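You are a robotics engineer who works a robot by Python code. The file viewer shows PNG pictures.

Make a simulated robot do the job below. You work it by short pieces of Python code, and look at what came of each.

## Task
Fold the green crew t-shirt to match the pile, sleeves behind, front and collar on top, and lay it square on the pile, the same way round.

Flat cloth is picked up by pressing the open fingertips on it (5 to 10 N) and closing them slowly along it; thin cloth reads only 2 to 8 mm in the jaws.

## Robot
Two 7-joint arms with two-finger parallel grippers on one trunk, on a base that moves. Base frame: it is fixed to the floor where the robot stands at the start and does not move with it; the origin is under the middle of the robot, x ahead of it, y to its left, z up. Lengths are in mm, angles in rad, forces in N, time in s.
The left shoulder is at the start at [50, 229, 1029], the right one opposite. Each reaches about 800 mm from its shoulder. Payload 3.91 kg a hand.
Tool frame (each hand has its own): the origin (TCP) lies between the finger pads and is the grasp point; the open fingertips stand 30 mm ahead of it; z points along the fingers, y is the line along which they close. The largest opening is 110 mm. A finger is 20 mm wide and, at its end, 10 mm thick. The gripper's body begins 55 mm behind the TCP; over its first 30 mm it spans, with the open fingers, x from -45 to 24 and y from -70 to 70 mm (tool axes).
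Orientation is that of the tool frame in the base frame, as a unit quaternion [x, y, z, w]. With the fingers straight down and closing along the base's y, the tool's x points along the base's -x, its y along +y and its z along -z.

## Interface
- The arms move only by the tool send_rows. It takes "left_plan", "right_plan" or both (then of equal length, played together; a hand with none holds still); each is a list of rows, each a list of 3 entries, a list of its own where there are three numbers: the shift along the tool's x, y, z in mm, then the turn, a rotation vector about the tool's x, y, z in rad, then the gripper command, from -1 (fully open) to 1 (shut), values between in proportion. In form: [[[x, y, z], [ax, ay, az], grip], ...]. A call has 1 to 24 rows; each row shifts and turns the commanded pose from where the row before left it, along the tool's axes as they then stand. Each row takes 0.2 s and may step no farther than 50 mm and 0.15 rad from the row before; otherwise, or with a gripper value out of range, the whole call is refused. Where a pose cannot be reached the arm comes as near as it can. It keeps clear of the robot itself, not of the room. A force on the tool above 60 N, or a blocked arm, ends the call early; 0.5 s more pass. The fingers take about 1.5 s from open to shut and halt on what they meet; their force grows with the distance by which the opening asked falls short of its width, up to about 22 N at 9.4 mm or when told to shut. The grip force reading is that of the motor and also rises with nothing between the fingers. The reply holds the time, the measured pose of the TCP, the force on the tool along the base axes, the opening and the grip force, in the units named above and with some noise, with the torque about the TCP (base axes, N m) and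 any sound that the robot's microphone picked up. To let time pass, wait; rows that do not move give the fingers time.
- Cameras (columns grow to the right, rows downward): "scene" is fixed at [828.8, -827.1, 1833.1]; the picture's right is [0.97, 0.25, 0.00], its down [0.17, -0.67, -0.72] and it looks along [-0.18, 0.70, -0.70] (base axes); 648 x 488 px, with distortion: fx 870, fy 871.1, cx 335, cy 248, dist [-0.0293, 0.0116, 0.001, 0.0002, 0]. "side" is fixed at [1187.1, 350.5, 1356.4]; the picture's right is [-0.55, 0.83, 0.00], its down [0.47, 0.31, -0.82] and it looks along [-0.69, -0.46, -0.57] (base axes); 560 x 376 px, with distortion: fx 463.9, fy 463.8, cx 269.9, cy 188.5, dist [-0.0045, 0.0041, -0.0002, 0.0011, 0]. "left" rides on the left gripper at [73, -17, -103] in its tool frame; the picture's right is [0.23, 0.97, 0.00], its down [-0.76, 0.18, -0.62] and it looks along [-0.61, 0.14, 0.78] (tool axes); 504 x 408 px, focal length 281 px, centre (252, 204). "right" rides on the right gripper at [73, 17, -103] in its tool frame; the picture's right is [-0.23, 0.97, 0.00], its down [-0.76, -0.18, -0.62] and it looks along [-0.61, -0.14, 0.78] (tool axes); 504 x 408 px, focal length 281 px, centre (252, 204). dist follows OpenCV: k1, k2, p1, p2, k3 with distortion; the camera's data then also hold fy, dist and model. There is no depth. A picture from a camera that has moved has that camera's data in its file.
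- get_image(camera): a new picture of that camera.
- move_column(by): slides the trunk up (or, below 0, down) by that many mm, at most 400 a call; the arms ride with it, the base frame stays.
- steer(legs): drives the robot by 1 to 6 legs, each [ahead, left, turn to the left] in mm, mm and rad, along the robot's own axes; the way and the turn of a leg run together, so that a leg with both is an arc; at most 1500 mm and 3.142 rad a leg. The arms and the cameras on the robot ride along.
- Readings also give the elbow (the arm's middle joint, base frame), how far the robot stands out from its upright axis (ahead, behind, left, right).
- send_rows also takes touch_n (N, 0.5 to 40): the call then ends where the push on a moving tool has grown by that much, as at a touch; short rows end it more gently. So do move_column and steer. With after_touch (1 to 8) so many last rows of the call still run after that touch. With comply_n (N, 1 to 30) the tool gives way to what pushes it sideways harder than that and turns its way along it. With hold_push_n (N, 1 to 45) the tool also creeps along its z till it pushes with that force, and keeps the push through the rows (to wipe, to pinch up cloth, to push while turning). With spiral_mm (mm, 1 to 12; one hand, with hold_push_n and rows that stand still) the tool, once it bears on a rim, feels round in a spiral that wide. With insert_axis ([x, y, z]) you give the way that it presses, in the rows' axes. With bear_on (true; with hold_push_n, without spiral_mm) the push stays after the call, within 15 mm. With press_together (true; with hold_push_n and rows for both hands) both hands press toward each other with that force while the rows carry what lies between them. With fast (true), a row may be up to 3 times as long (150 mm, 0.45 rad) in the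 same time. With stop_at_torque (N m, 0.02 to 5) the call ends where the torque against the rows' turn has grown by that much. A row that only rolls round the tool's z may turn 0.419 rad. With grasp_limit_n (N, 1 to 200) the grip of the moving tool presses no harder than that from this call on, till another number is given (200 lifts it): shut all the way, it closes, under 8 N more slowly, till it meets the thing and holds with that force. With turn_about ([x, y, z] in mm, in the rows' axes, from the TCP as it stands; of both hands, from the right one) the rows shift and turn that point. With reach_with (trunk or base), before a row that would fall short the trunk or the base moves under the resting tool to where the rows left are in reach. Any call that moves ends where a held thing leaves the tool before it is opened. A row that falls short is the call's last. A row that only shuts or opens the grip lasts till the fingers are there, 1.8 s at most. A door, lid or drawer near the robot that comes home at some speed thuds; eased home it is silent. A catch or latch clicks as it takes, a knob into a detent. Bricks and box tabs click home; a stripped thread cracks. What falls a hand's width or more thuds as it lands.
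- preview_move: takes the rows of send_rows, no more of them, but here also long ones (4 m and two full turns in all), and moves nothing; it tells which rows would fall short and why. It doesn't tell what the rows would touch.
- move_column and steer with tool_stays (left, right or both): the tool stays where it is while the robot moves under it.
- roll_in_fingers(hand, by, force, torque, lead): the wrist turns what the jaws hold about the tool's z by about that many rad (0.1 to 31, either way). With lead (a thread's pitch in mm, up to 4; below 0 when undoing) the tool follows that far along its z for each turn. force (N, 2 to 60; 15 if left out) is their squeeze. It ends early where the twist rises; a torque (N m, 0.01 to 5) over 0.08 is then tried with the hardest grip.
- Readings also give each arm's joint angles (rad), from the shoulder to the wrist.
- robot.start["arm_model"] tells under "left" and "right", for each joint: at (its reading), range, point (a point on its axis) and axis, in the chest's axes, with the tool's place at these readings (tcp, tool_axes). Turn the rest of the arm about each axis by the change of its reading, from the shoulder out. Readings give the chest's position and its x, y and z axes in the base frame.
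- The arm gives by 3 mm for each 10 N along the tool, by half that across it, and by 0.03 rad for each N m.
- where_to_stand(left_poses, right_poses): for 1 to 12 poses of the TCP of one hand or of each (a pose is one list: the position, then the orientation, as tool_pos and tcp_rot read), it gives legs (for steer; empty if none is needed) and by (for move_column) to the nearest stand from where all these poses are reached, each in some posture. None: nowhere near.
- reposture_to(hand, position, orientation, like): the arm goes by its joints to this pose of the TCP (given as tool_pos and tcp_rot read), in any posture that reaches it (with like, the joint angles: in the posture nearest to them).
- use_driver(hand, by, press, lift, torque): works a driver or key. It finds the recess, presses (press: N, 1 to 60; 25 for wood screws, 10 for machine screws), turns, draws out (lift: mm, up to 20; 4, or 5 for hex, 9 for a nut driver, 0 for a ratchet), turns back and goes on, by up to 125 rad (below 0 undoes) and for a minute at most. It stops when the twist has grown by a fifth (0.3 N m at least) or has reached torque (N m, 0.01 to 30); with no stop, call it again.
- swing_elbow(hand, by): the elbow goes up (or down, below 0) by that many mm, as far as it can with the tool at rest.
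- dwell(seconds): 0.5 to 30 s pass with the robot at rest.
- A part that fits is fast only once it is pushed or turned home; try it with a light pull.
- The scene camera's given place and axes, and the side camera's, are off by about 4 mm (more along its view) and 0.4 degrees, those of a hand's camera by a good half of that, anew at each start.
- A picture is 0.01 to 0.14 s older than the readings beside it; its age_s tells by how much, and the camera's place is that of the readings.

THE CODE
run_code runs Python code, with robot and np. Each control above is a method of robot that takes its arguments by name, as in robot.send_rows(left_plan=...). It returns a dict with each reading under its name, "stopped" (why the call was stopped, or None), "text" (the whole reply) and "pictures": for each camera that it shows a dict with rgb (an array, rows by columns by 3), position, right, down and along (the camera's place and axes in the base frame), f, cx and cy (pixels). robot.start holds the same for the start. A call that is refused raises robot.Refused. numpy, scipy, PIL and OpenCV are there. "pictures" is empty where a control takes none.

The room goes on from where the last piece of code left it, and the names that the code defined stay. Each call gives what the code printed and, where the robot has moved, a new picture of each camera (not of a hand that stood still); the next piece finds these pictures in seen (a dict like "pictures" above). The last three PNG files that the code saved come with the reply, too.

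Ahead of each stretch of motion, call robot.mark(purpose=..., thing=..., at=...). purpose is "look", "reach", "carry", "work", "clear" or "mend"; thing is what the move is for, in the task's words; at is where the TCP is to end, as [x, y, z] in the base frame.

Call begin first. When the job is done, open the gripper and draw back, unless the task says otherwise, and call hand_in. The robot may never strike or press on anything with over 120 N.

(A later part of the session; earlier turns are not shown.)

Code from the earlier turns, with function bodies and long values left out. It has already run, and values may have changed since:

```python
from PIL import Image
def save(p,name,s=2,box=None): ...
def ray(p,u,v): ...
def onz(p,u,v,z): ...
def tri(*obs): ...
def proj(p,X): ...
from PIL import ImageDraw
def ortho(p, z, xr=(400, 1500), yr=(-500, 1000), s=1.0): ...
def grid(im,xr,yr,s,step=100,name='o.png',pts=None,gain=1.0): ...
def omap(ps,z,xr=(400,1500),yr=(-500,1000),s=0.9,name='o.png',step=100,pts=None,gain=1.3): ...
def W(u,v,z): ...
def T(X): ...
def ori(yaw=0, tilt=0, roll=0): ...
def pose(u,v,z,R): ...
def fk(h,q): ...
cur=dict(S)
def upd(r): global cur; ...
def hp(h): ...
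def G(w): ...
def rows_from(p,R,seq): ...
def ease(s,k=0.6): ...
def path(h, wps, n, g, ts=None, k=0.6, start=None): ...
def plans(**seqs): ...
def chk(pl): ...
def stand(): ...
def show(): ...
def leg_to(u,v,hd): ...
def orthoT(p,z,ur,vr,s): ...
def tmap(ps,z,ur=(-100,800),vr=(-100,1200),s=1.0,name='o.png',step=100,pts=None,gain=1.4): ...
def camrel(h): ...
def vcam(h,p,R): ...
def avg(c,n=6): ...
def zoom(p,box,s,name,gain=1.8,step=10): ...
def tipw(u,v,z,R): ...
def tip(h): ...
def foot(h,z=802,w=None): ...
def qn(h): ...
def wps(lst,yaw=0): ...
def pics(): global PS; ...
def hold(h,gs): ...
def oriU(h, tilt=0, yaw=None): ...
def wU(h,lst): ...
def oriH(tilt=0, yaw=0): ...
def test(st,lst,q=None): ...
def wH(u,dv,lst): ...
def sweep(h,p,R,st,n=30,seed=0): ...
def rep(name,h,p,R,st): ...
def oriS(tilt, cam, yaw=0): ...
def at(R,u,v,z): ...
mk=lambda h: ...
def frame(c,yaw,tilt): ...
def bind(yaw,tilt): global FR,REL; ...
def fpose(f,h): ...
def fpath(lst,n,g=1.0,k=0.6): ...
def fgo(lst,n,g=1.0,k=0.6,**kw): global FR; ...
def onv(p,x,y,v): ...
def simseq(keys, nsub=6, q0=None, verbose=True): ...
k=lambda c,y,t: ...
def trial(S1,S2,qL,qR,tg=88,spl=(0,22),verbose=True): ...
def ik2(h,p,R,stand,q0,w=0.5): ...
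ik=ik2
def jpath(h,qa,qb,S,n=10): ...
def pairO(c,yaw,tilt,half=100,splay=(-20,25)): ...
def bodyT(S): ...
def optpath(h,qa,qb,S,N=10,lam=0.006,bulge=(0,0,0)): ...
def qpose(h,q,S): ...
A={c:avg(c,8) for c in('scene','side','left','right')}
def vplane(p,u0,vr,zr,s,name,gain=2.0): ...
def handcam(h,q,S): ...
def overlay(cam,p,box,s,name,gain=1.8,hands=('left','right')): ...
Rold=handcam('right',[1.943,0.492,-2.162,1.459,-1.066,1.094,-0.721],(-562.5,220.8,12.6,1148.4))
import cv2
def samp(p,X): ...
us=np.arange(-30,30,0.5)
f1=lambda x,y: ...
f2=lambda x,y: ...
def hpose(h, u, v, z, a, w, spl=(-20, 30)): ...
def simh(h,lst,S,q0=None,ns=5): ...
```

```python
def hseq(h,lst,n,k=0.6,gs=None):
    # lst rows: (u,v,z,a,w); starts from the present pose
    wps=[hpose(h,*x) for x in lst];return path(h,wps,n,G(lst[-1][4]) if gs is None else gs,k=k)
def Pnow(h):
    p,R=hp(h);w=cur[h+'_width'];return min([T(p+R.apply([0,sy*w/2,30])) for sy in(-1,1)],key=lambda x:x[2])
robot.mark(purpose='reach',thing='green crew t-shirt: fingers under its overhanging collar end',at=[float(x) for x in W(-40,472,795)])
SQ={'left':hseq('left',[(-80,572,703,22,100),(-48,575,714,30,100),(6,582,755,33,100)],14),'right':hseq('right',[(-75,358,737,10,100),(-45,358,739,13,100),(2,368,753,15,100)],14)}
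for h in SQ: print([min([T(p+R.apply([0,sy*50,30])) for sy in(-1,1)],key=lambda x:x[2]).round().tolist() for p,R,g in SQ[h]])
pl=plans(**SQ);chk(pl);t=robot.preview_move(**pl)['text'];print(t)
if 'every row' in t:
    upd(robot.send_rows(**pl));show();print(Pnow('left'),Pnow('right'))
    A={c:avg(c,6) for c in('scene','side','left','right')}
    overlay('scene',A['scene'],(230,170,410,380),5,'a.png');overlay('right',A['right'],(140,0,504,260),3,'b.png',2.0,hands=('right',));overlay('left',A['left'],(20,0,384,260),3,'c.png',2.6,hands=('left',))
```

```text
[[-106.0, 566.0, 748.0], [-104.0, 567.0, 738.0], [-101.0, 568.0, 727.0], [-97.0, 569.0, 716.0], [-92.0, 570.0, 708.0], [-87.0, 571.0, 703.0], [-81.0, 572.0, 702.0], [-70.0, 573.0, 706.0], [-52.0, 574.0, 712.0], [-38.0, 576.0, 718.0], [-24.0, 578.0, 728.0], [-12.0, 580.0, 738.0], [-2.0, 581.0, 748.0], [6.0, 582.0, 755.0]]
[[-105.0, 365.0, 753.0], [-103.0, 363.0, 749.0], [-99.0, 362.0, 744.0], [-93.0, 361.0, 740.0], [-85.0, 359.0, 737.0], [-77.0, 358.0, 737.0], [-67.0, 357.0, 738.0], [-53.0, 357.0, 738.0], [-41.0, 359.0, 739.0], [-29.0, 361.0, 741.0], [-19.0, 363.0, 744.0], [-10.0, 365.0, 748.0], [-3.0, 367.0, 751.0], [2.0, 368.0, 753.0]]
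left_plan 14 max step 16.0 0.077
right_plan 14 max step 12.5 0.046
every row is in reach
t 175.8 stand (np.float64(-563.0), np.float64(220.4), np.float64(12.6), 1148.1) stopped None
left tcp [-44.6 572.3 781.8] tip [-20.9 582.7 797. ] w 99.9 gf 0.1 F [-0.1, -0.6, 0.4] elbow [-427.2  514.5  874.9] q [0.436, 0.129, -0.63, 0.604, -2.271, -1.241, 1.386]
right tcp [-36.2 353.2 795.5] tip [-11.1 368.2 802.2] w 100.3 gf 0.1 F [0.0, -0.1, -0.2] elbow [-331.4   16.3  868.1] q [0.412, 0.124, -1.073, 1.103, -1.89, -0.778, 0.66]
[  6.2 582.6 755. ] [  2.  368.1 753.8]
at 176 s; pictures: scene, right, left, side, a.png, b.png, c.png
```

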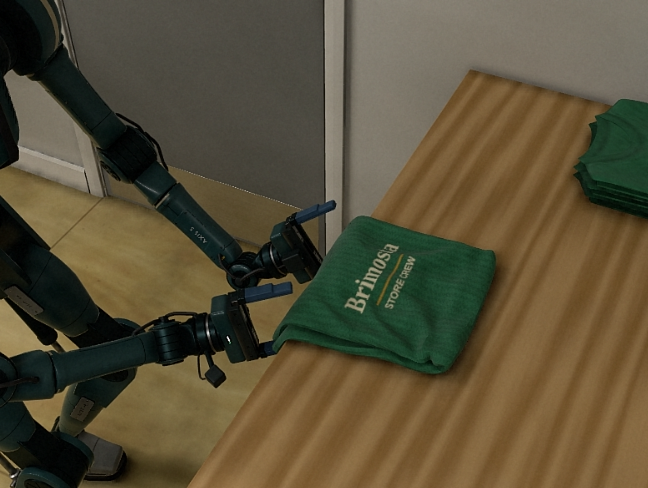

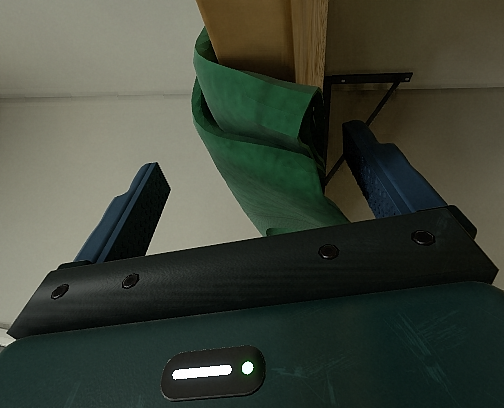

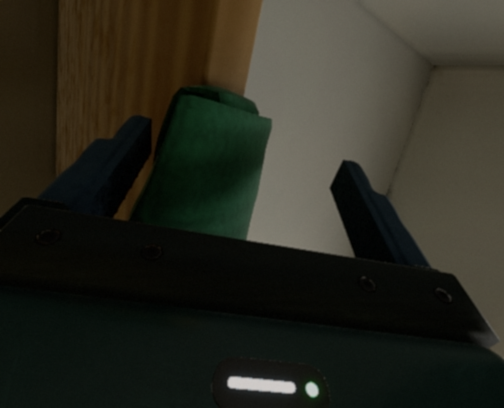

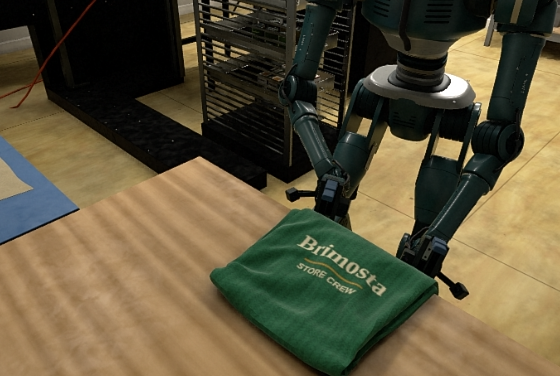

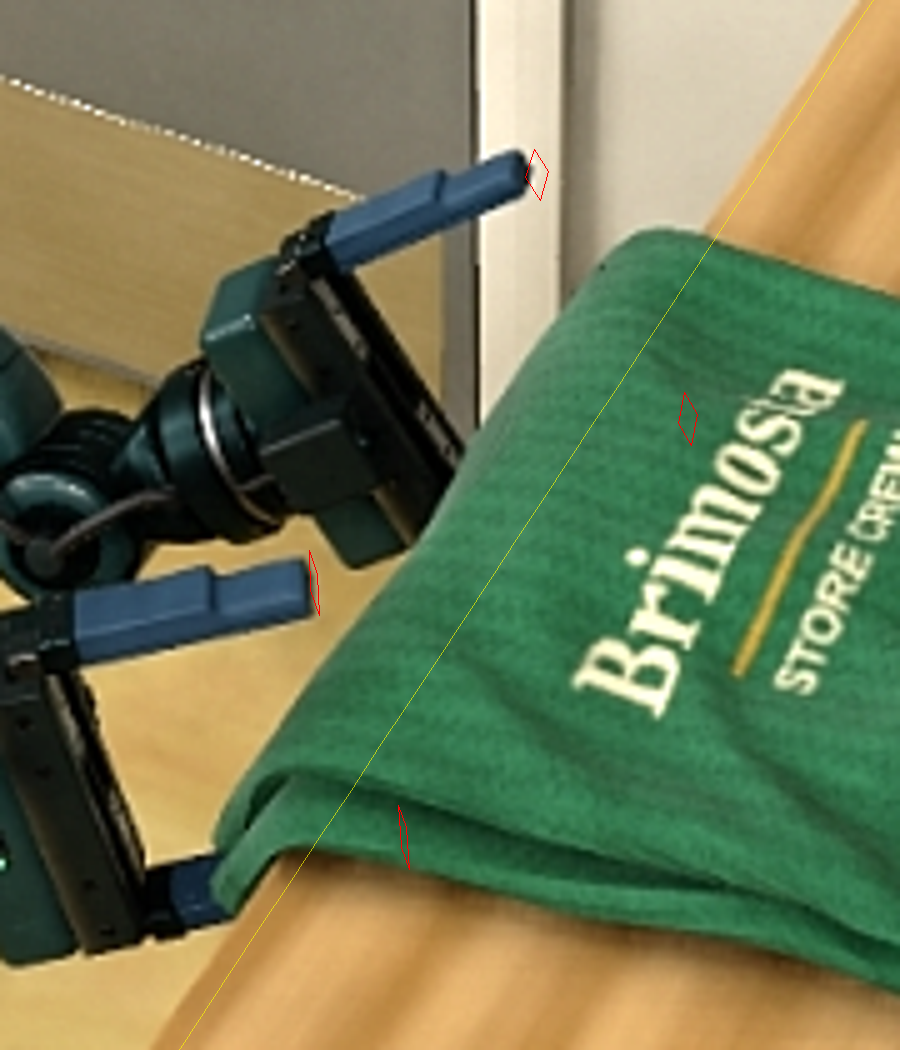

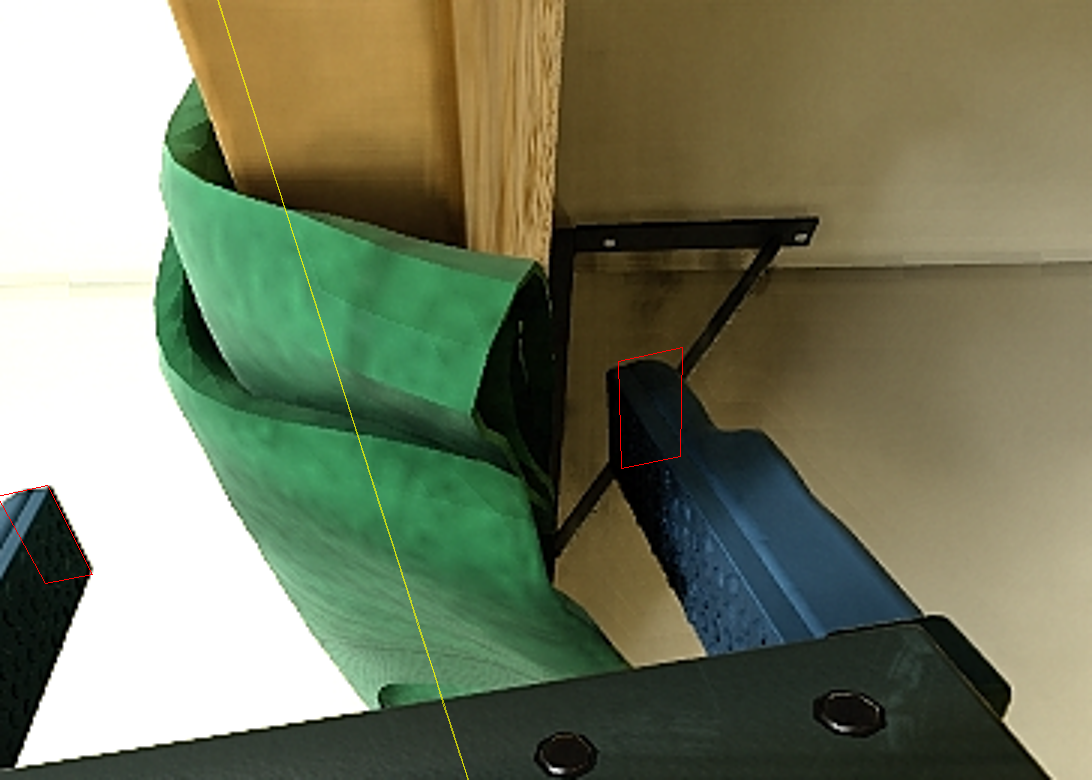

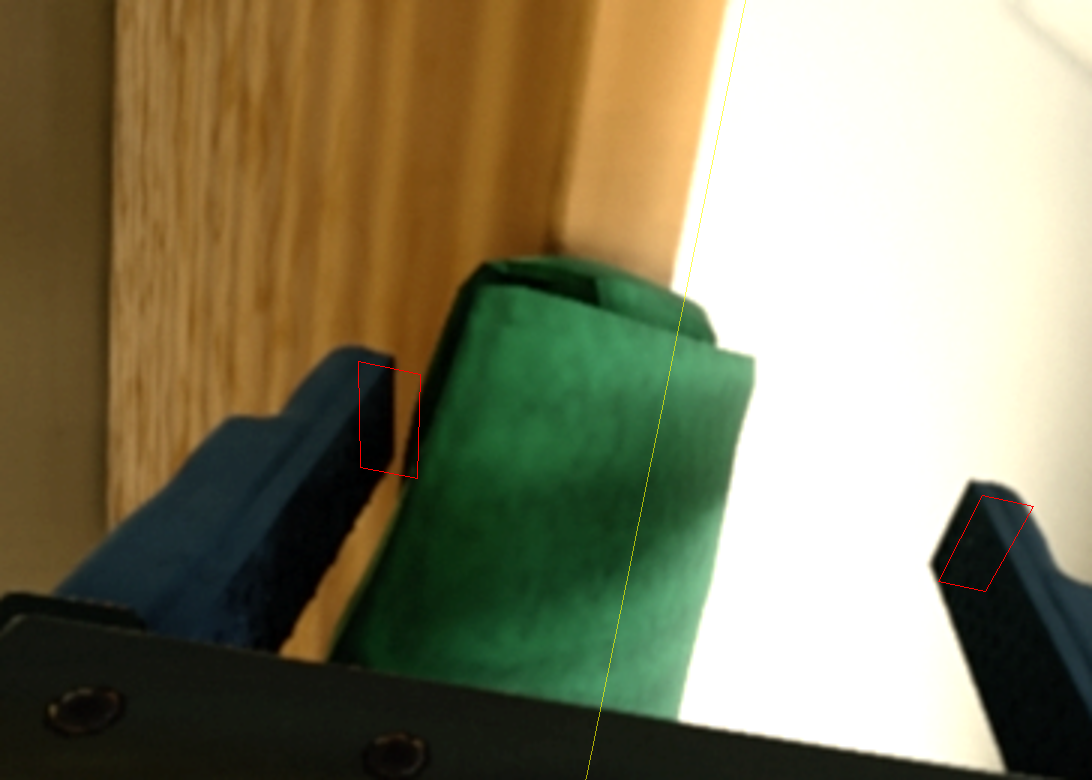

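```python
zoom(A['right'],(270,60,370,230),6,'a.png',gain=3.5,step=10)
print(T(A['right']['position']),T(A['left']['position']))
for nm,px in dict(inner=(320,87),outer=(298,138),sh=(313,158),edge_top=(219,62),edge_bot=(296,82)).items():
    print(nm,[onv(A['right'],*px,v).tolist() for v in(300,310,332,358)])
def onzT(p,x,y,z): return T(onz(p,x,y,z))
def onu(p,x,y,u):
    o,d=ray(p,x,y);a=T(o);b=T(o+1000*d);t=(u-a[0])/(b[0]-a[0]);return (a+(b-a)*t).round(1)
for u in(-12,-8,-4): print(u,[onu(A['right'],*px,u).tolist() for px in((196,0),(219,62),(291,0),(296,82))])
for u in(-5,-1,3): print('L',u,[onu(A['left'],*px,u).tolist() for px in((262,0),(244,95),(217,0),(206,80))])
print('L hem',[onv(A['left'],181,88,v).tolist() for v in(608,615)],'L sh',[onv(A['left'],182,95,v).tolist() for v in(604,608)])
```

```text
[-82.2 239.3 765. ] [-137.6  606.8  700.4]
inner [[-26.8, 300.0, 766.9], [-17.7, 310.0, 767.2], [2.4, 332.0, 767.8], [26.1, 358.0, 768.6]]
outer [[-42.5, 300.0, 771.2], [-36.0, 310.0, 772.2], [-21.6, 332.0, 774.5], [-4.6, 358.0, 777.2]]
sh [[-48.0, 300.0, 767.2], [-42.4, 310.0, 767.5], [-30.0, 332.0, 768.3], [-15.4, 358.0, 769.2]]
edge_top [[-16.3, 300.0, 797.1], [-5.4, 310.0, 802.4], [18.5, 332.0, 814.1], [46.7, 358.0, 827.8]]
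edge_bot [[-24.9, 300.0, 773.3], [-15.4, 310.0, 774.7], [5.4, 332.0, 777.7], [29.9, 358.0, 781.3]]
-12 [[-12.0, 284.4, 799.2], [-12.0, 303.9, 799.2], [-12.0, 286.8, 775.0], [-12.0, 313.6, 775.2]]
-8 [[-8.0, 286.9, 801.1], [-8.0, 307.6, 801.2], [-8.0, 289.5, 775.6], [-8.0, 317.9, 775.8]]
-4 [[-4.0, 289.5, 803.1], [-4.0, 311.3, 803.1], [-4.0, 292.2, 776.2], [-4.0, 322.1, 776.4]]
L -5 [[-5.0, 659.6, 793.0], [-5.0, 615.2, 793.5], [-5.0, 650.5, 769.1], [-5.0, 617.1, 769.9]]
L -1 [[-1.0, 661.2, 795.7], [-1.0, 615.4, 796.3], [-1.0, 651.8, 771.1], [-1.0, 617.4, 772.0]]
L 3 [[3.0, 662.8, 798.5], [3.0, 615.7, 799.1], [3.0, 653.1, 773.2], [3.0, 617.7, 774.1]]
L hem [[-96.4, 608.0, 718.3], [144.1, 615.0, 822.6]] L sh [[-525.8, 604.0, 529.2], [28.8, 608.0, 773.8]]
at 176 s; pictures: a.png
```

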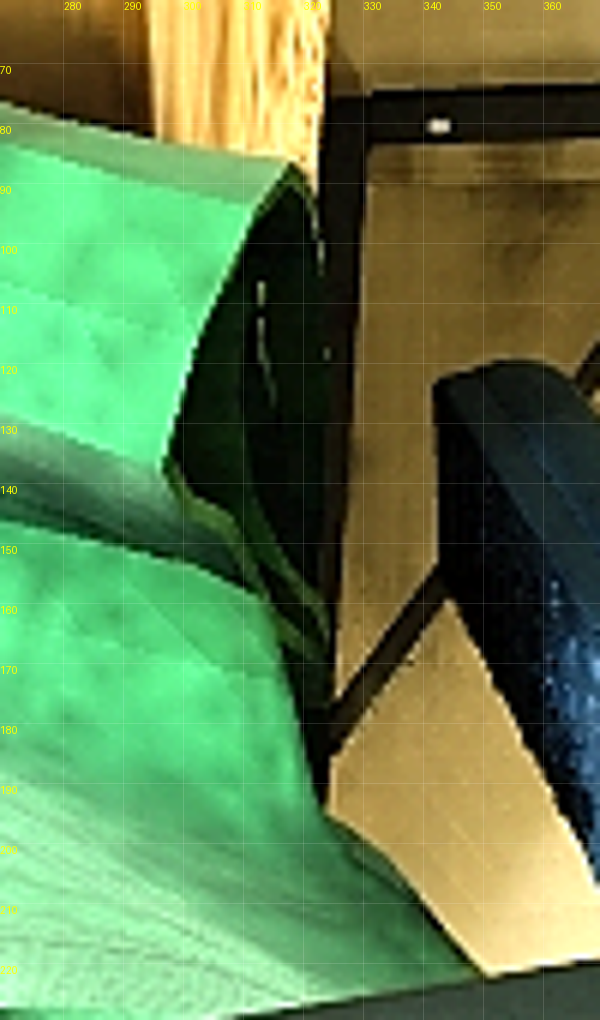

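```python
robot.mark(purpose='work',thing='green crew t-shirt: scoop up its collar end',at=[float(x) for x in W(-65,465,842)])
LL=[(12,584,760,33,100),(6,584,764,33,100),(0,584,767,33,100),(-6,584,769,33,100),(-12,584,771,33,100),(-17,584,774,31,100),(-22,584,778,28,100),(-26,584,783,24,100),(-29,584,789,19,100),(-31,584,795,14,100),(-31,584,799,10,100)]
RL=[(3,368,761,15,100),(1,368,768,15,100),(-5,368,771,15,100),(-12,368,772,15,100),(-19,368,773,15,100),(-24,368,776,15,100),(-29,368,781,14,100),(-32,368,786,13,100),(-34,368,791,12,100),(-34,368,796,11,100),(-33,368,799,10,100)]
SQ={h:[hpose(h,*x)+(G(100),) for x in l] for h,l in(('left',LL),('right',RL))}
pl=plans(**SQ);chk(pl);t=robot.preview_move(**pl)['text'];print(t)
if 'every row' in t:
    upd(robot.send_rows(**pl,touch_n=6));show();print(Pnow('left'),Pnow('right'))
    A={c:avg(c,6) for c in('scene','side','left','right')}
    zoom(A['scene'],(230,170,410,380),5,'a.png',step=20);zoom(A['right'],(140,0,504,260),3,'b.png',2.0,step=20);zoom(A['left'],(20,0,384,260),3,'c.png',2.6,step=20)
```

```text
left_plan 11 max step 9.9 0.087
right_plan 11 max step 7.3 0.017
every row is in reach
t 179.7 stand (np.float64(-563.0), np.float64(220.4), np.float64(12.6), 1147.9) stopped None
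left tcp [-68.1 573.7 842.1] tip [-40.3 584.  847.1] w 99.9 gf 0.5 F [-0.2, -0.7, -0.1] elbow [-542.5  509.9  842.9] q [0.04, 0.175, -0.243, 1.532, -1.904, -0.422, 0.546]
right tcp [-67.6 353.2 843.7] tip [-42.  368.2 848.4] w 100.7 gf 0.0 F [-0.1, 0.2, -0.3] elbow [-370.1   -4.2  851.8] q [0.257, 0.157, -0.929, 1.471, -1.646, -0.609, 0.264]
[-31.6 584.2 797.9] [-33.1 368.5 798.8]
at 180 s; pictures: scene, right, left, side, a.png, b.png, c.png
```

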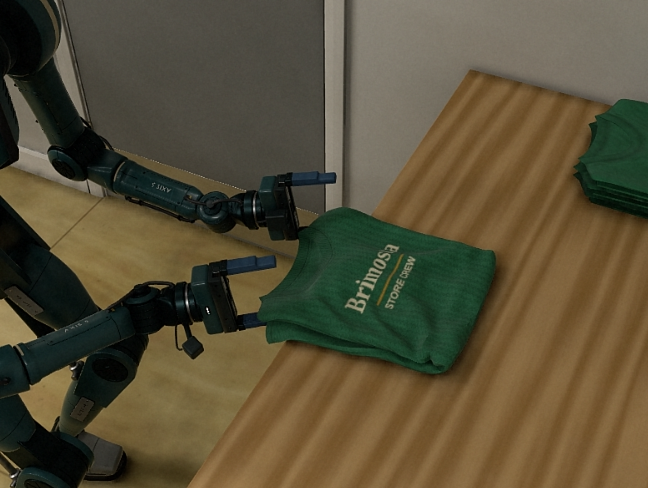

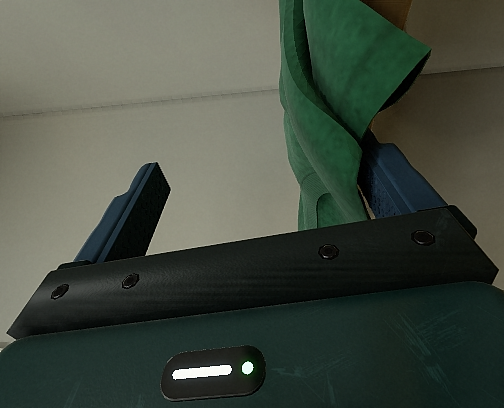

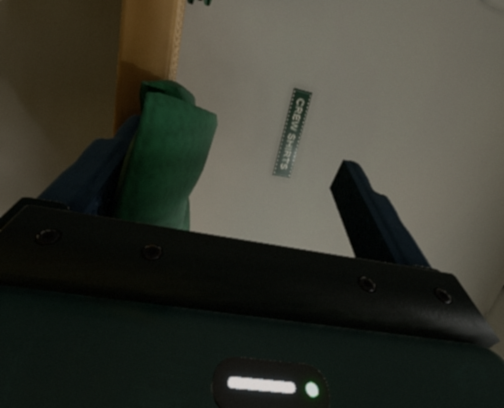

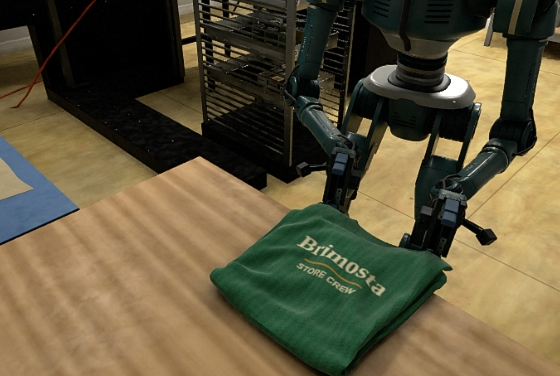

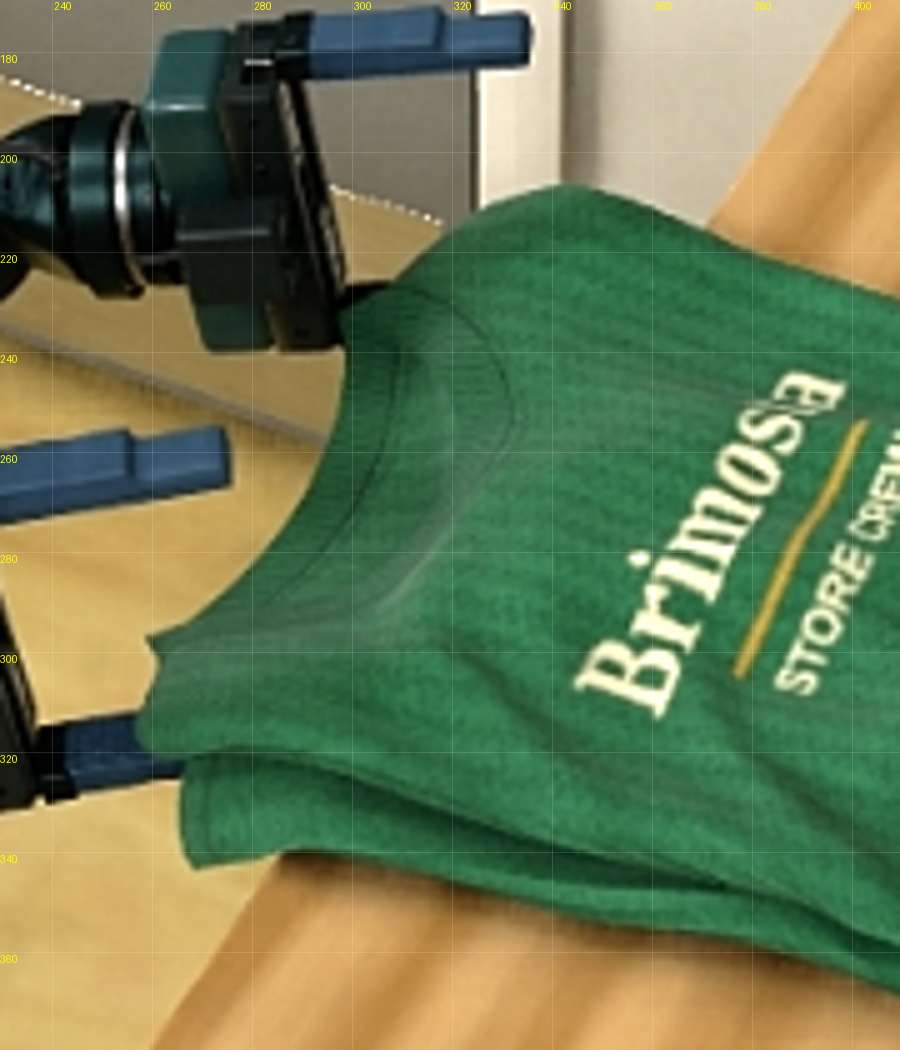

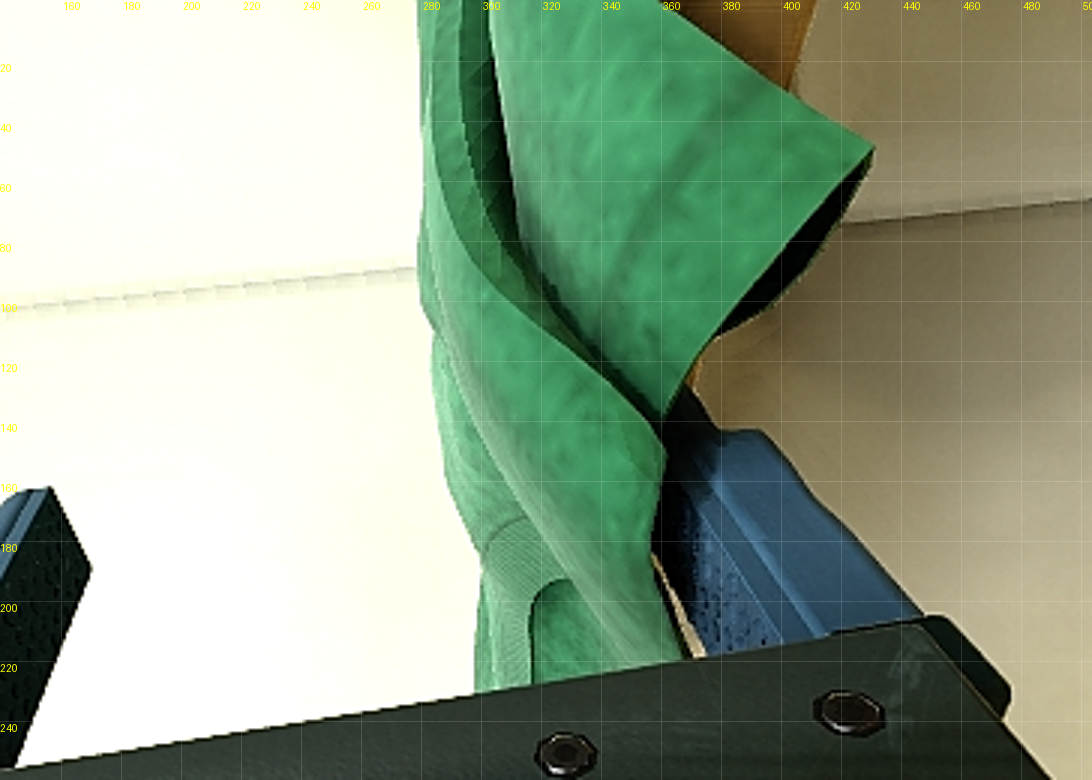

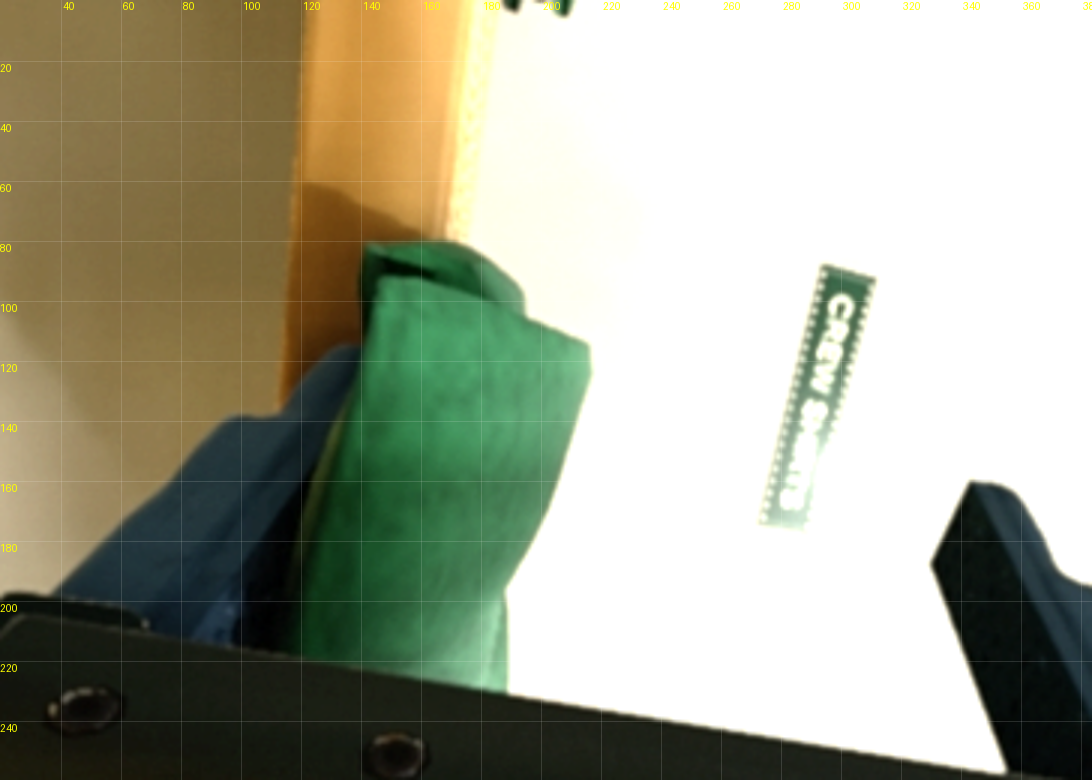

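```python
A={c:avg(c,10) for c in('scene','side','left','right')}
zoom(A['side'],(390,220,480,320),10,'a.png',gain=2.2,step=10)
zoom(A['left'],(70,60,230,240),6,'b.png',gain=4.5,step=10)
overlay('scene',A['scene'],(240,190,380,360),6,'c.png',2.2)
print('L collar',[onzT(A['scene'],298,232,z) for z in(785,795,805)],'R collar',[onzT(A['scene'],259,297,z) for z in(790,800)])
X,e=tri((A['scene'],268,343),(A['right'],430,49));print('R hem corner',T(X),e)
X,e=tri((A['scene'],258,318),(A['right'],361,150));print('R sh corner',T(X),e)
print('cams',T(A['left']['position']),T(A['right']['position']))
```

```text
L collar [array([-109.6,  546.8,  785. ]), array([-104.4,  537.4,  795. ]), array([-99.3, 528. , 805. ])] R collar [array([-93.7, 377.1, 790. ]), array([-88.7, 369.3, 800. ])]
R hem corner [-40.6 308.9 779.6] [2.7, 2.7]
R sh corner [-66.4 326.9 801.1] [1.6, 1.6]
cams [-184.8  608.6  803.4] [-116.4  239.7  816.2]
at 180 s; pictures: a.png, b.png, c.png
```

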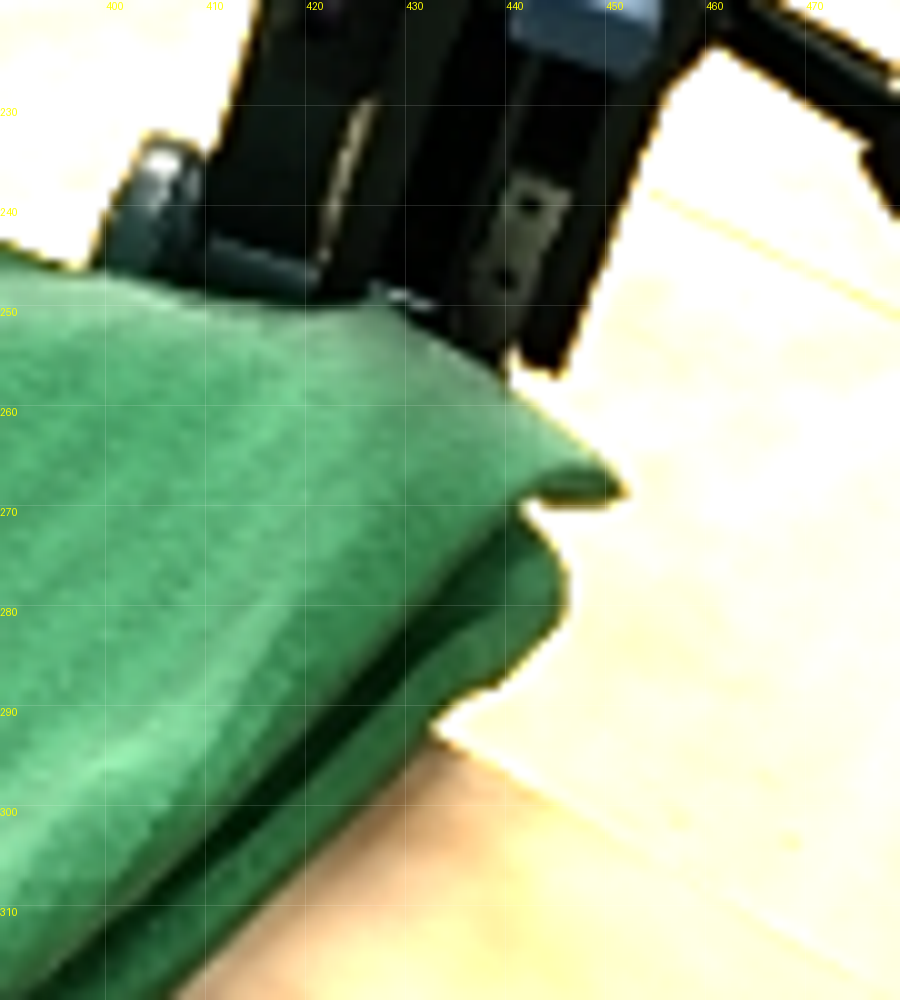

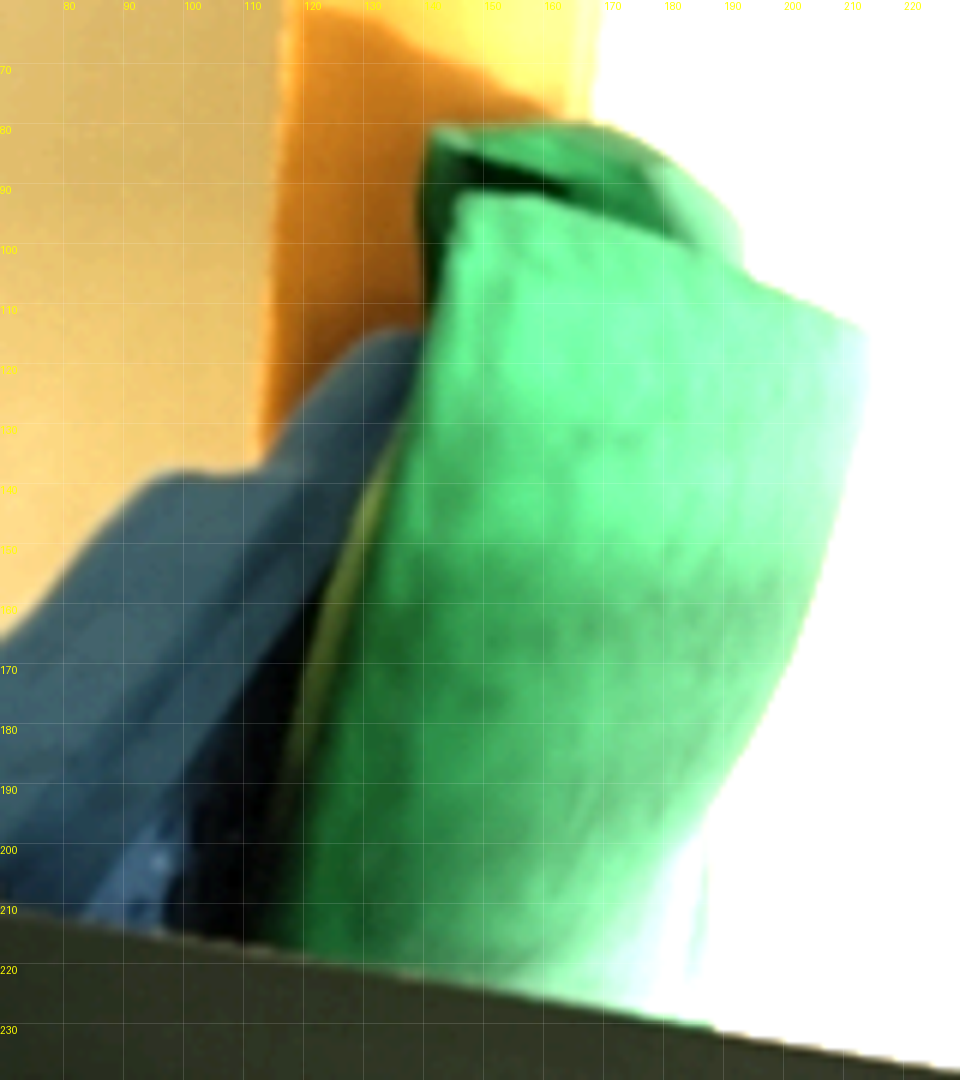

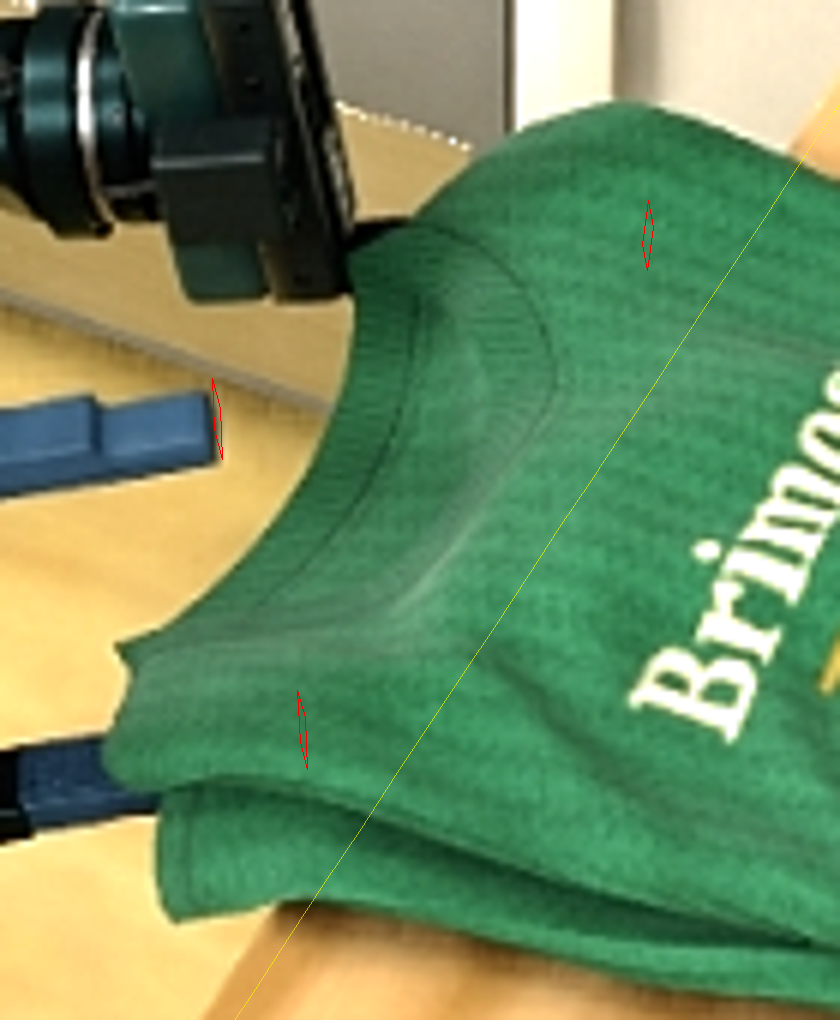

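```python
X,e=tri((A['side'],446,280),(A['left'],141,81));print('L hem corner',T(X),e)
X,e=tri((A['side'],452,269),(A['left'],146,92));print('L sh corner',T(X),e)
print('side edge there',onzT(A['side'],436,294,800),onzT(A['side'],460,307,800))
tmap([A['scene']],808,(-150,280),(250,680),2.2,'a.png',step=50,gain=1.8,pts=None)
```

```text
L hem corner [-46.5 607.9 789.4] [3.4, 3.4]
L sh corner [-72.4 604.3 794.3] [3.4, 3.4]
side edge there [  3.6 611.3 800. ] [  2.  650.8 800. ]
at 180 s; pictures: a.png
```

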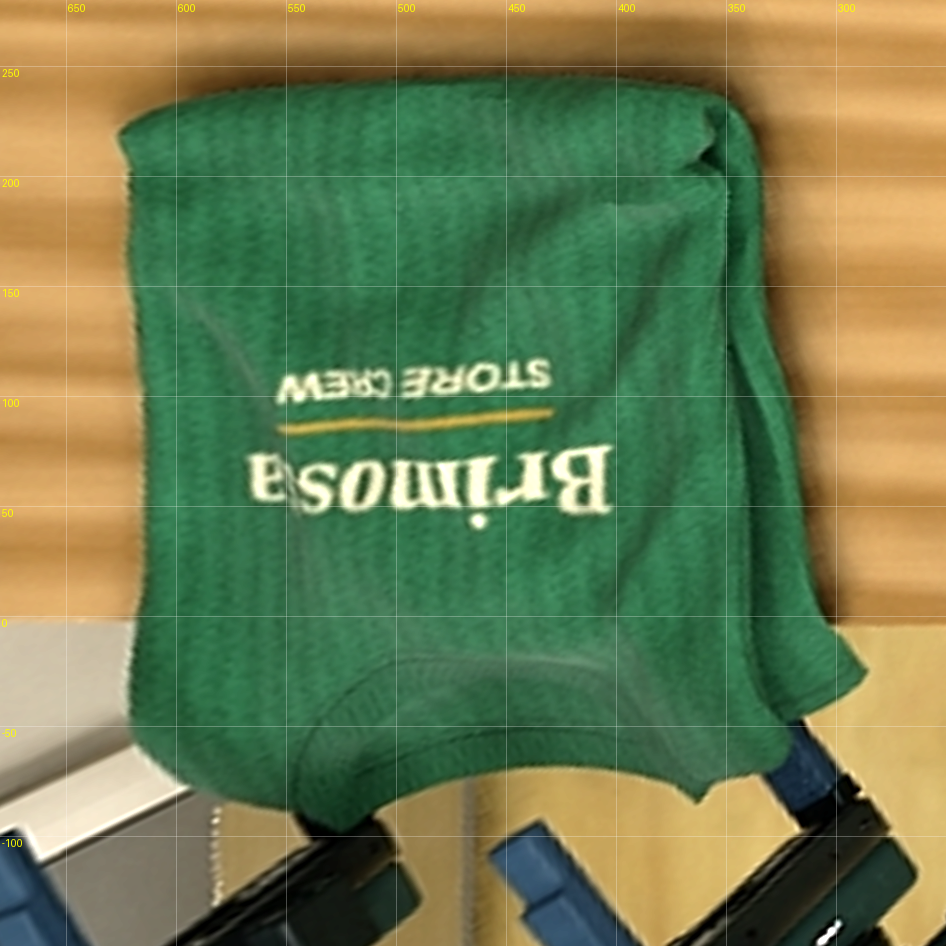

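```python
robot.mark(purpose='reach',thing='green crew t-shirt: clamp its collar end',at=[float(x) for x in W(-48,465,808)])
ws=[94,84,72,60,48,36,24]
LL=[(u,584,799,a,w) for u,a,w in zip([-29,-26,-23,-21,-21,-21,-21],[9,8,7,6,5,5,5],ws)]
RL=[(u,368,799,a,w) for u,a,w in zip([-30,-25,-21,-19,-19,-19,-19],[9,8,7,6,5,5,5],ws)]
SQ={}
for h,l in(('left',LL),('right',RL)):
    s_=[hpose(h,*x)+(G(x[4]),) for x in l];s_+=[(s_[-1][0],s_[-1][1],1.0)]*4;SQ[h]=s_
pl=plans(**SQ);chk(pl);t=robot.preview_move(**pl)['text'];print(t)
if 'every row' in t:
    upd(robot.send_rows(**pl));show()
    A={c:avg(c,6) for c in('scene','side','left','right')}
    zoom(A['scene'],(230,170,410,380),5,'a.png',step=20);zoom(A['right'],(100,0,400,260),3,'b.png',2.0,step=20);zoom(A['left'],(100,0,400,260),3,'c.png',2.8,step=20)
```

```text
left_plan 11 max step 6.9 0.019
right_plan 11 max step 7.8 0.021
every row is in reach
t 183.0 stand (np.float64(-563.0), np.float64(220.4), np.float64(12.6), 1147.9) stopped None
left tcp [-50.1 573.9 808.8] tip [-22.  584.2 811.2] w 8.4 gf 21.1 F [-0.5, -0.7, 0.2] elbow [-524.3  505.3  844. ] q [0.096, 0.148, -0.246, 1.408, -1.878, -0.393, 0.51]
right tcp [-46.  352.9 808.2] tip [-20.1 367.8 810.3] w 8.0 gf 16.2 F [-0.1, 0.0, -0.3] elbow [-360.3    4.6  855.1] q [0.295, 0.134, -0.916, 1.347, -1.609, -0.567, 0.332]
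at 183 s; pictures: scene, right, left, side, a.png, b.png, c.png
```

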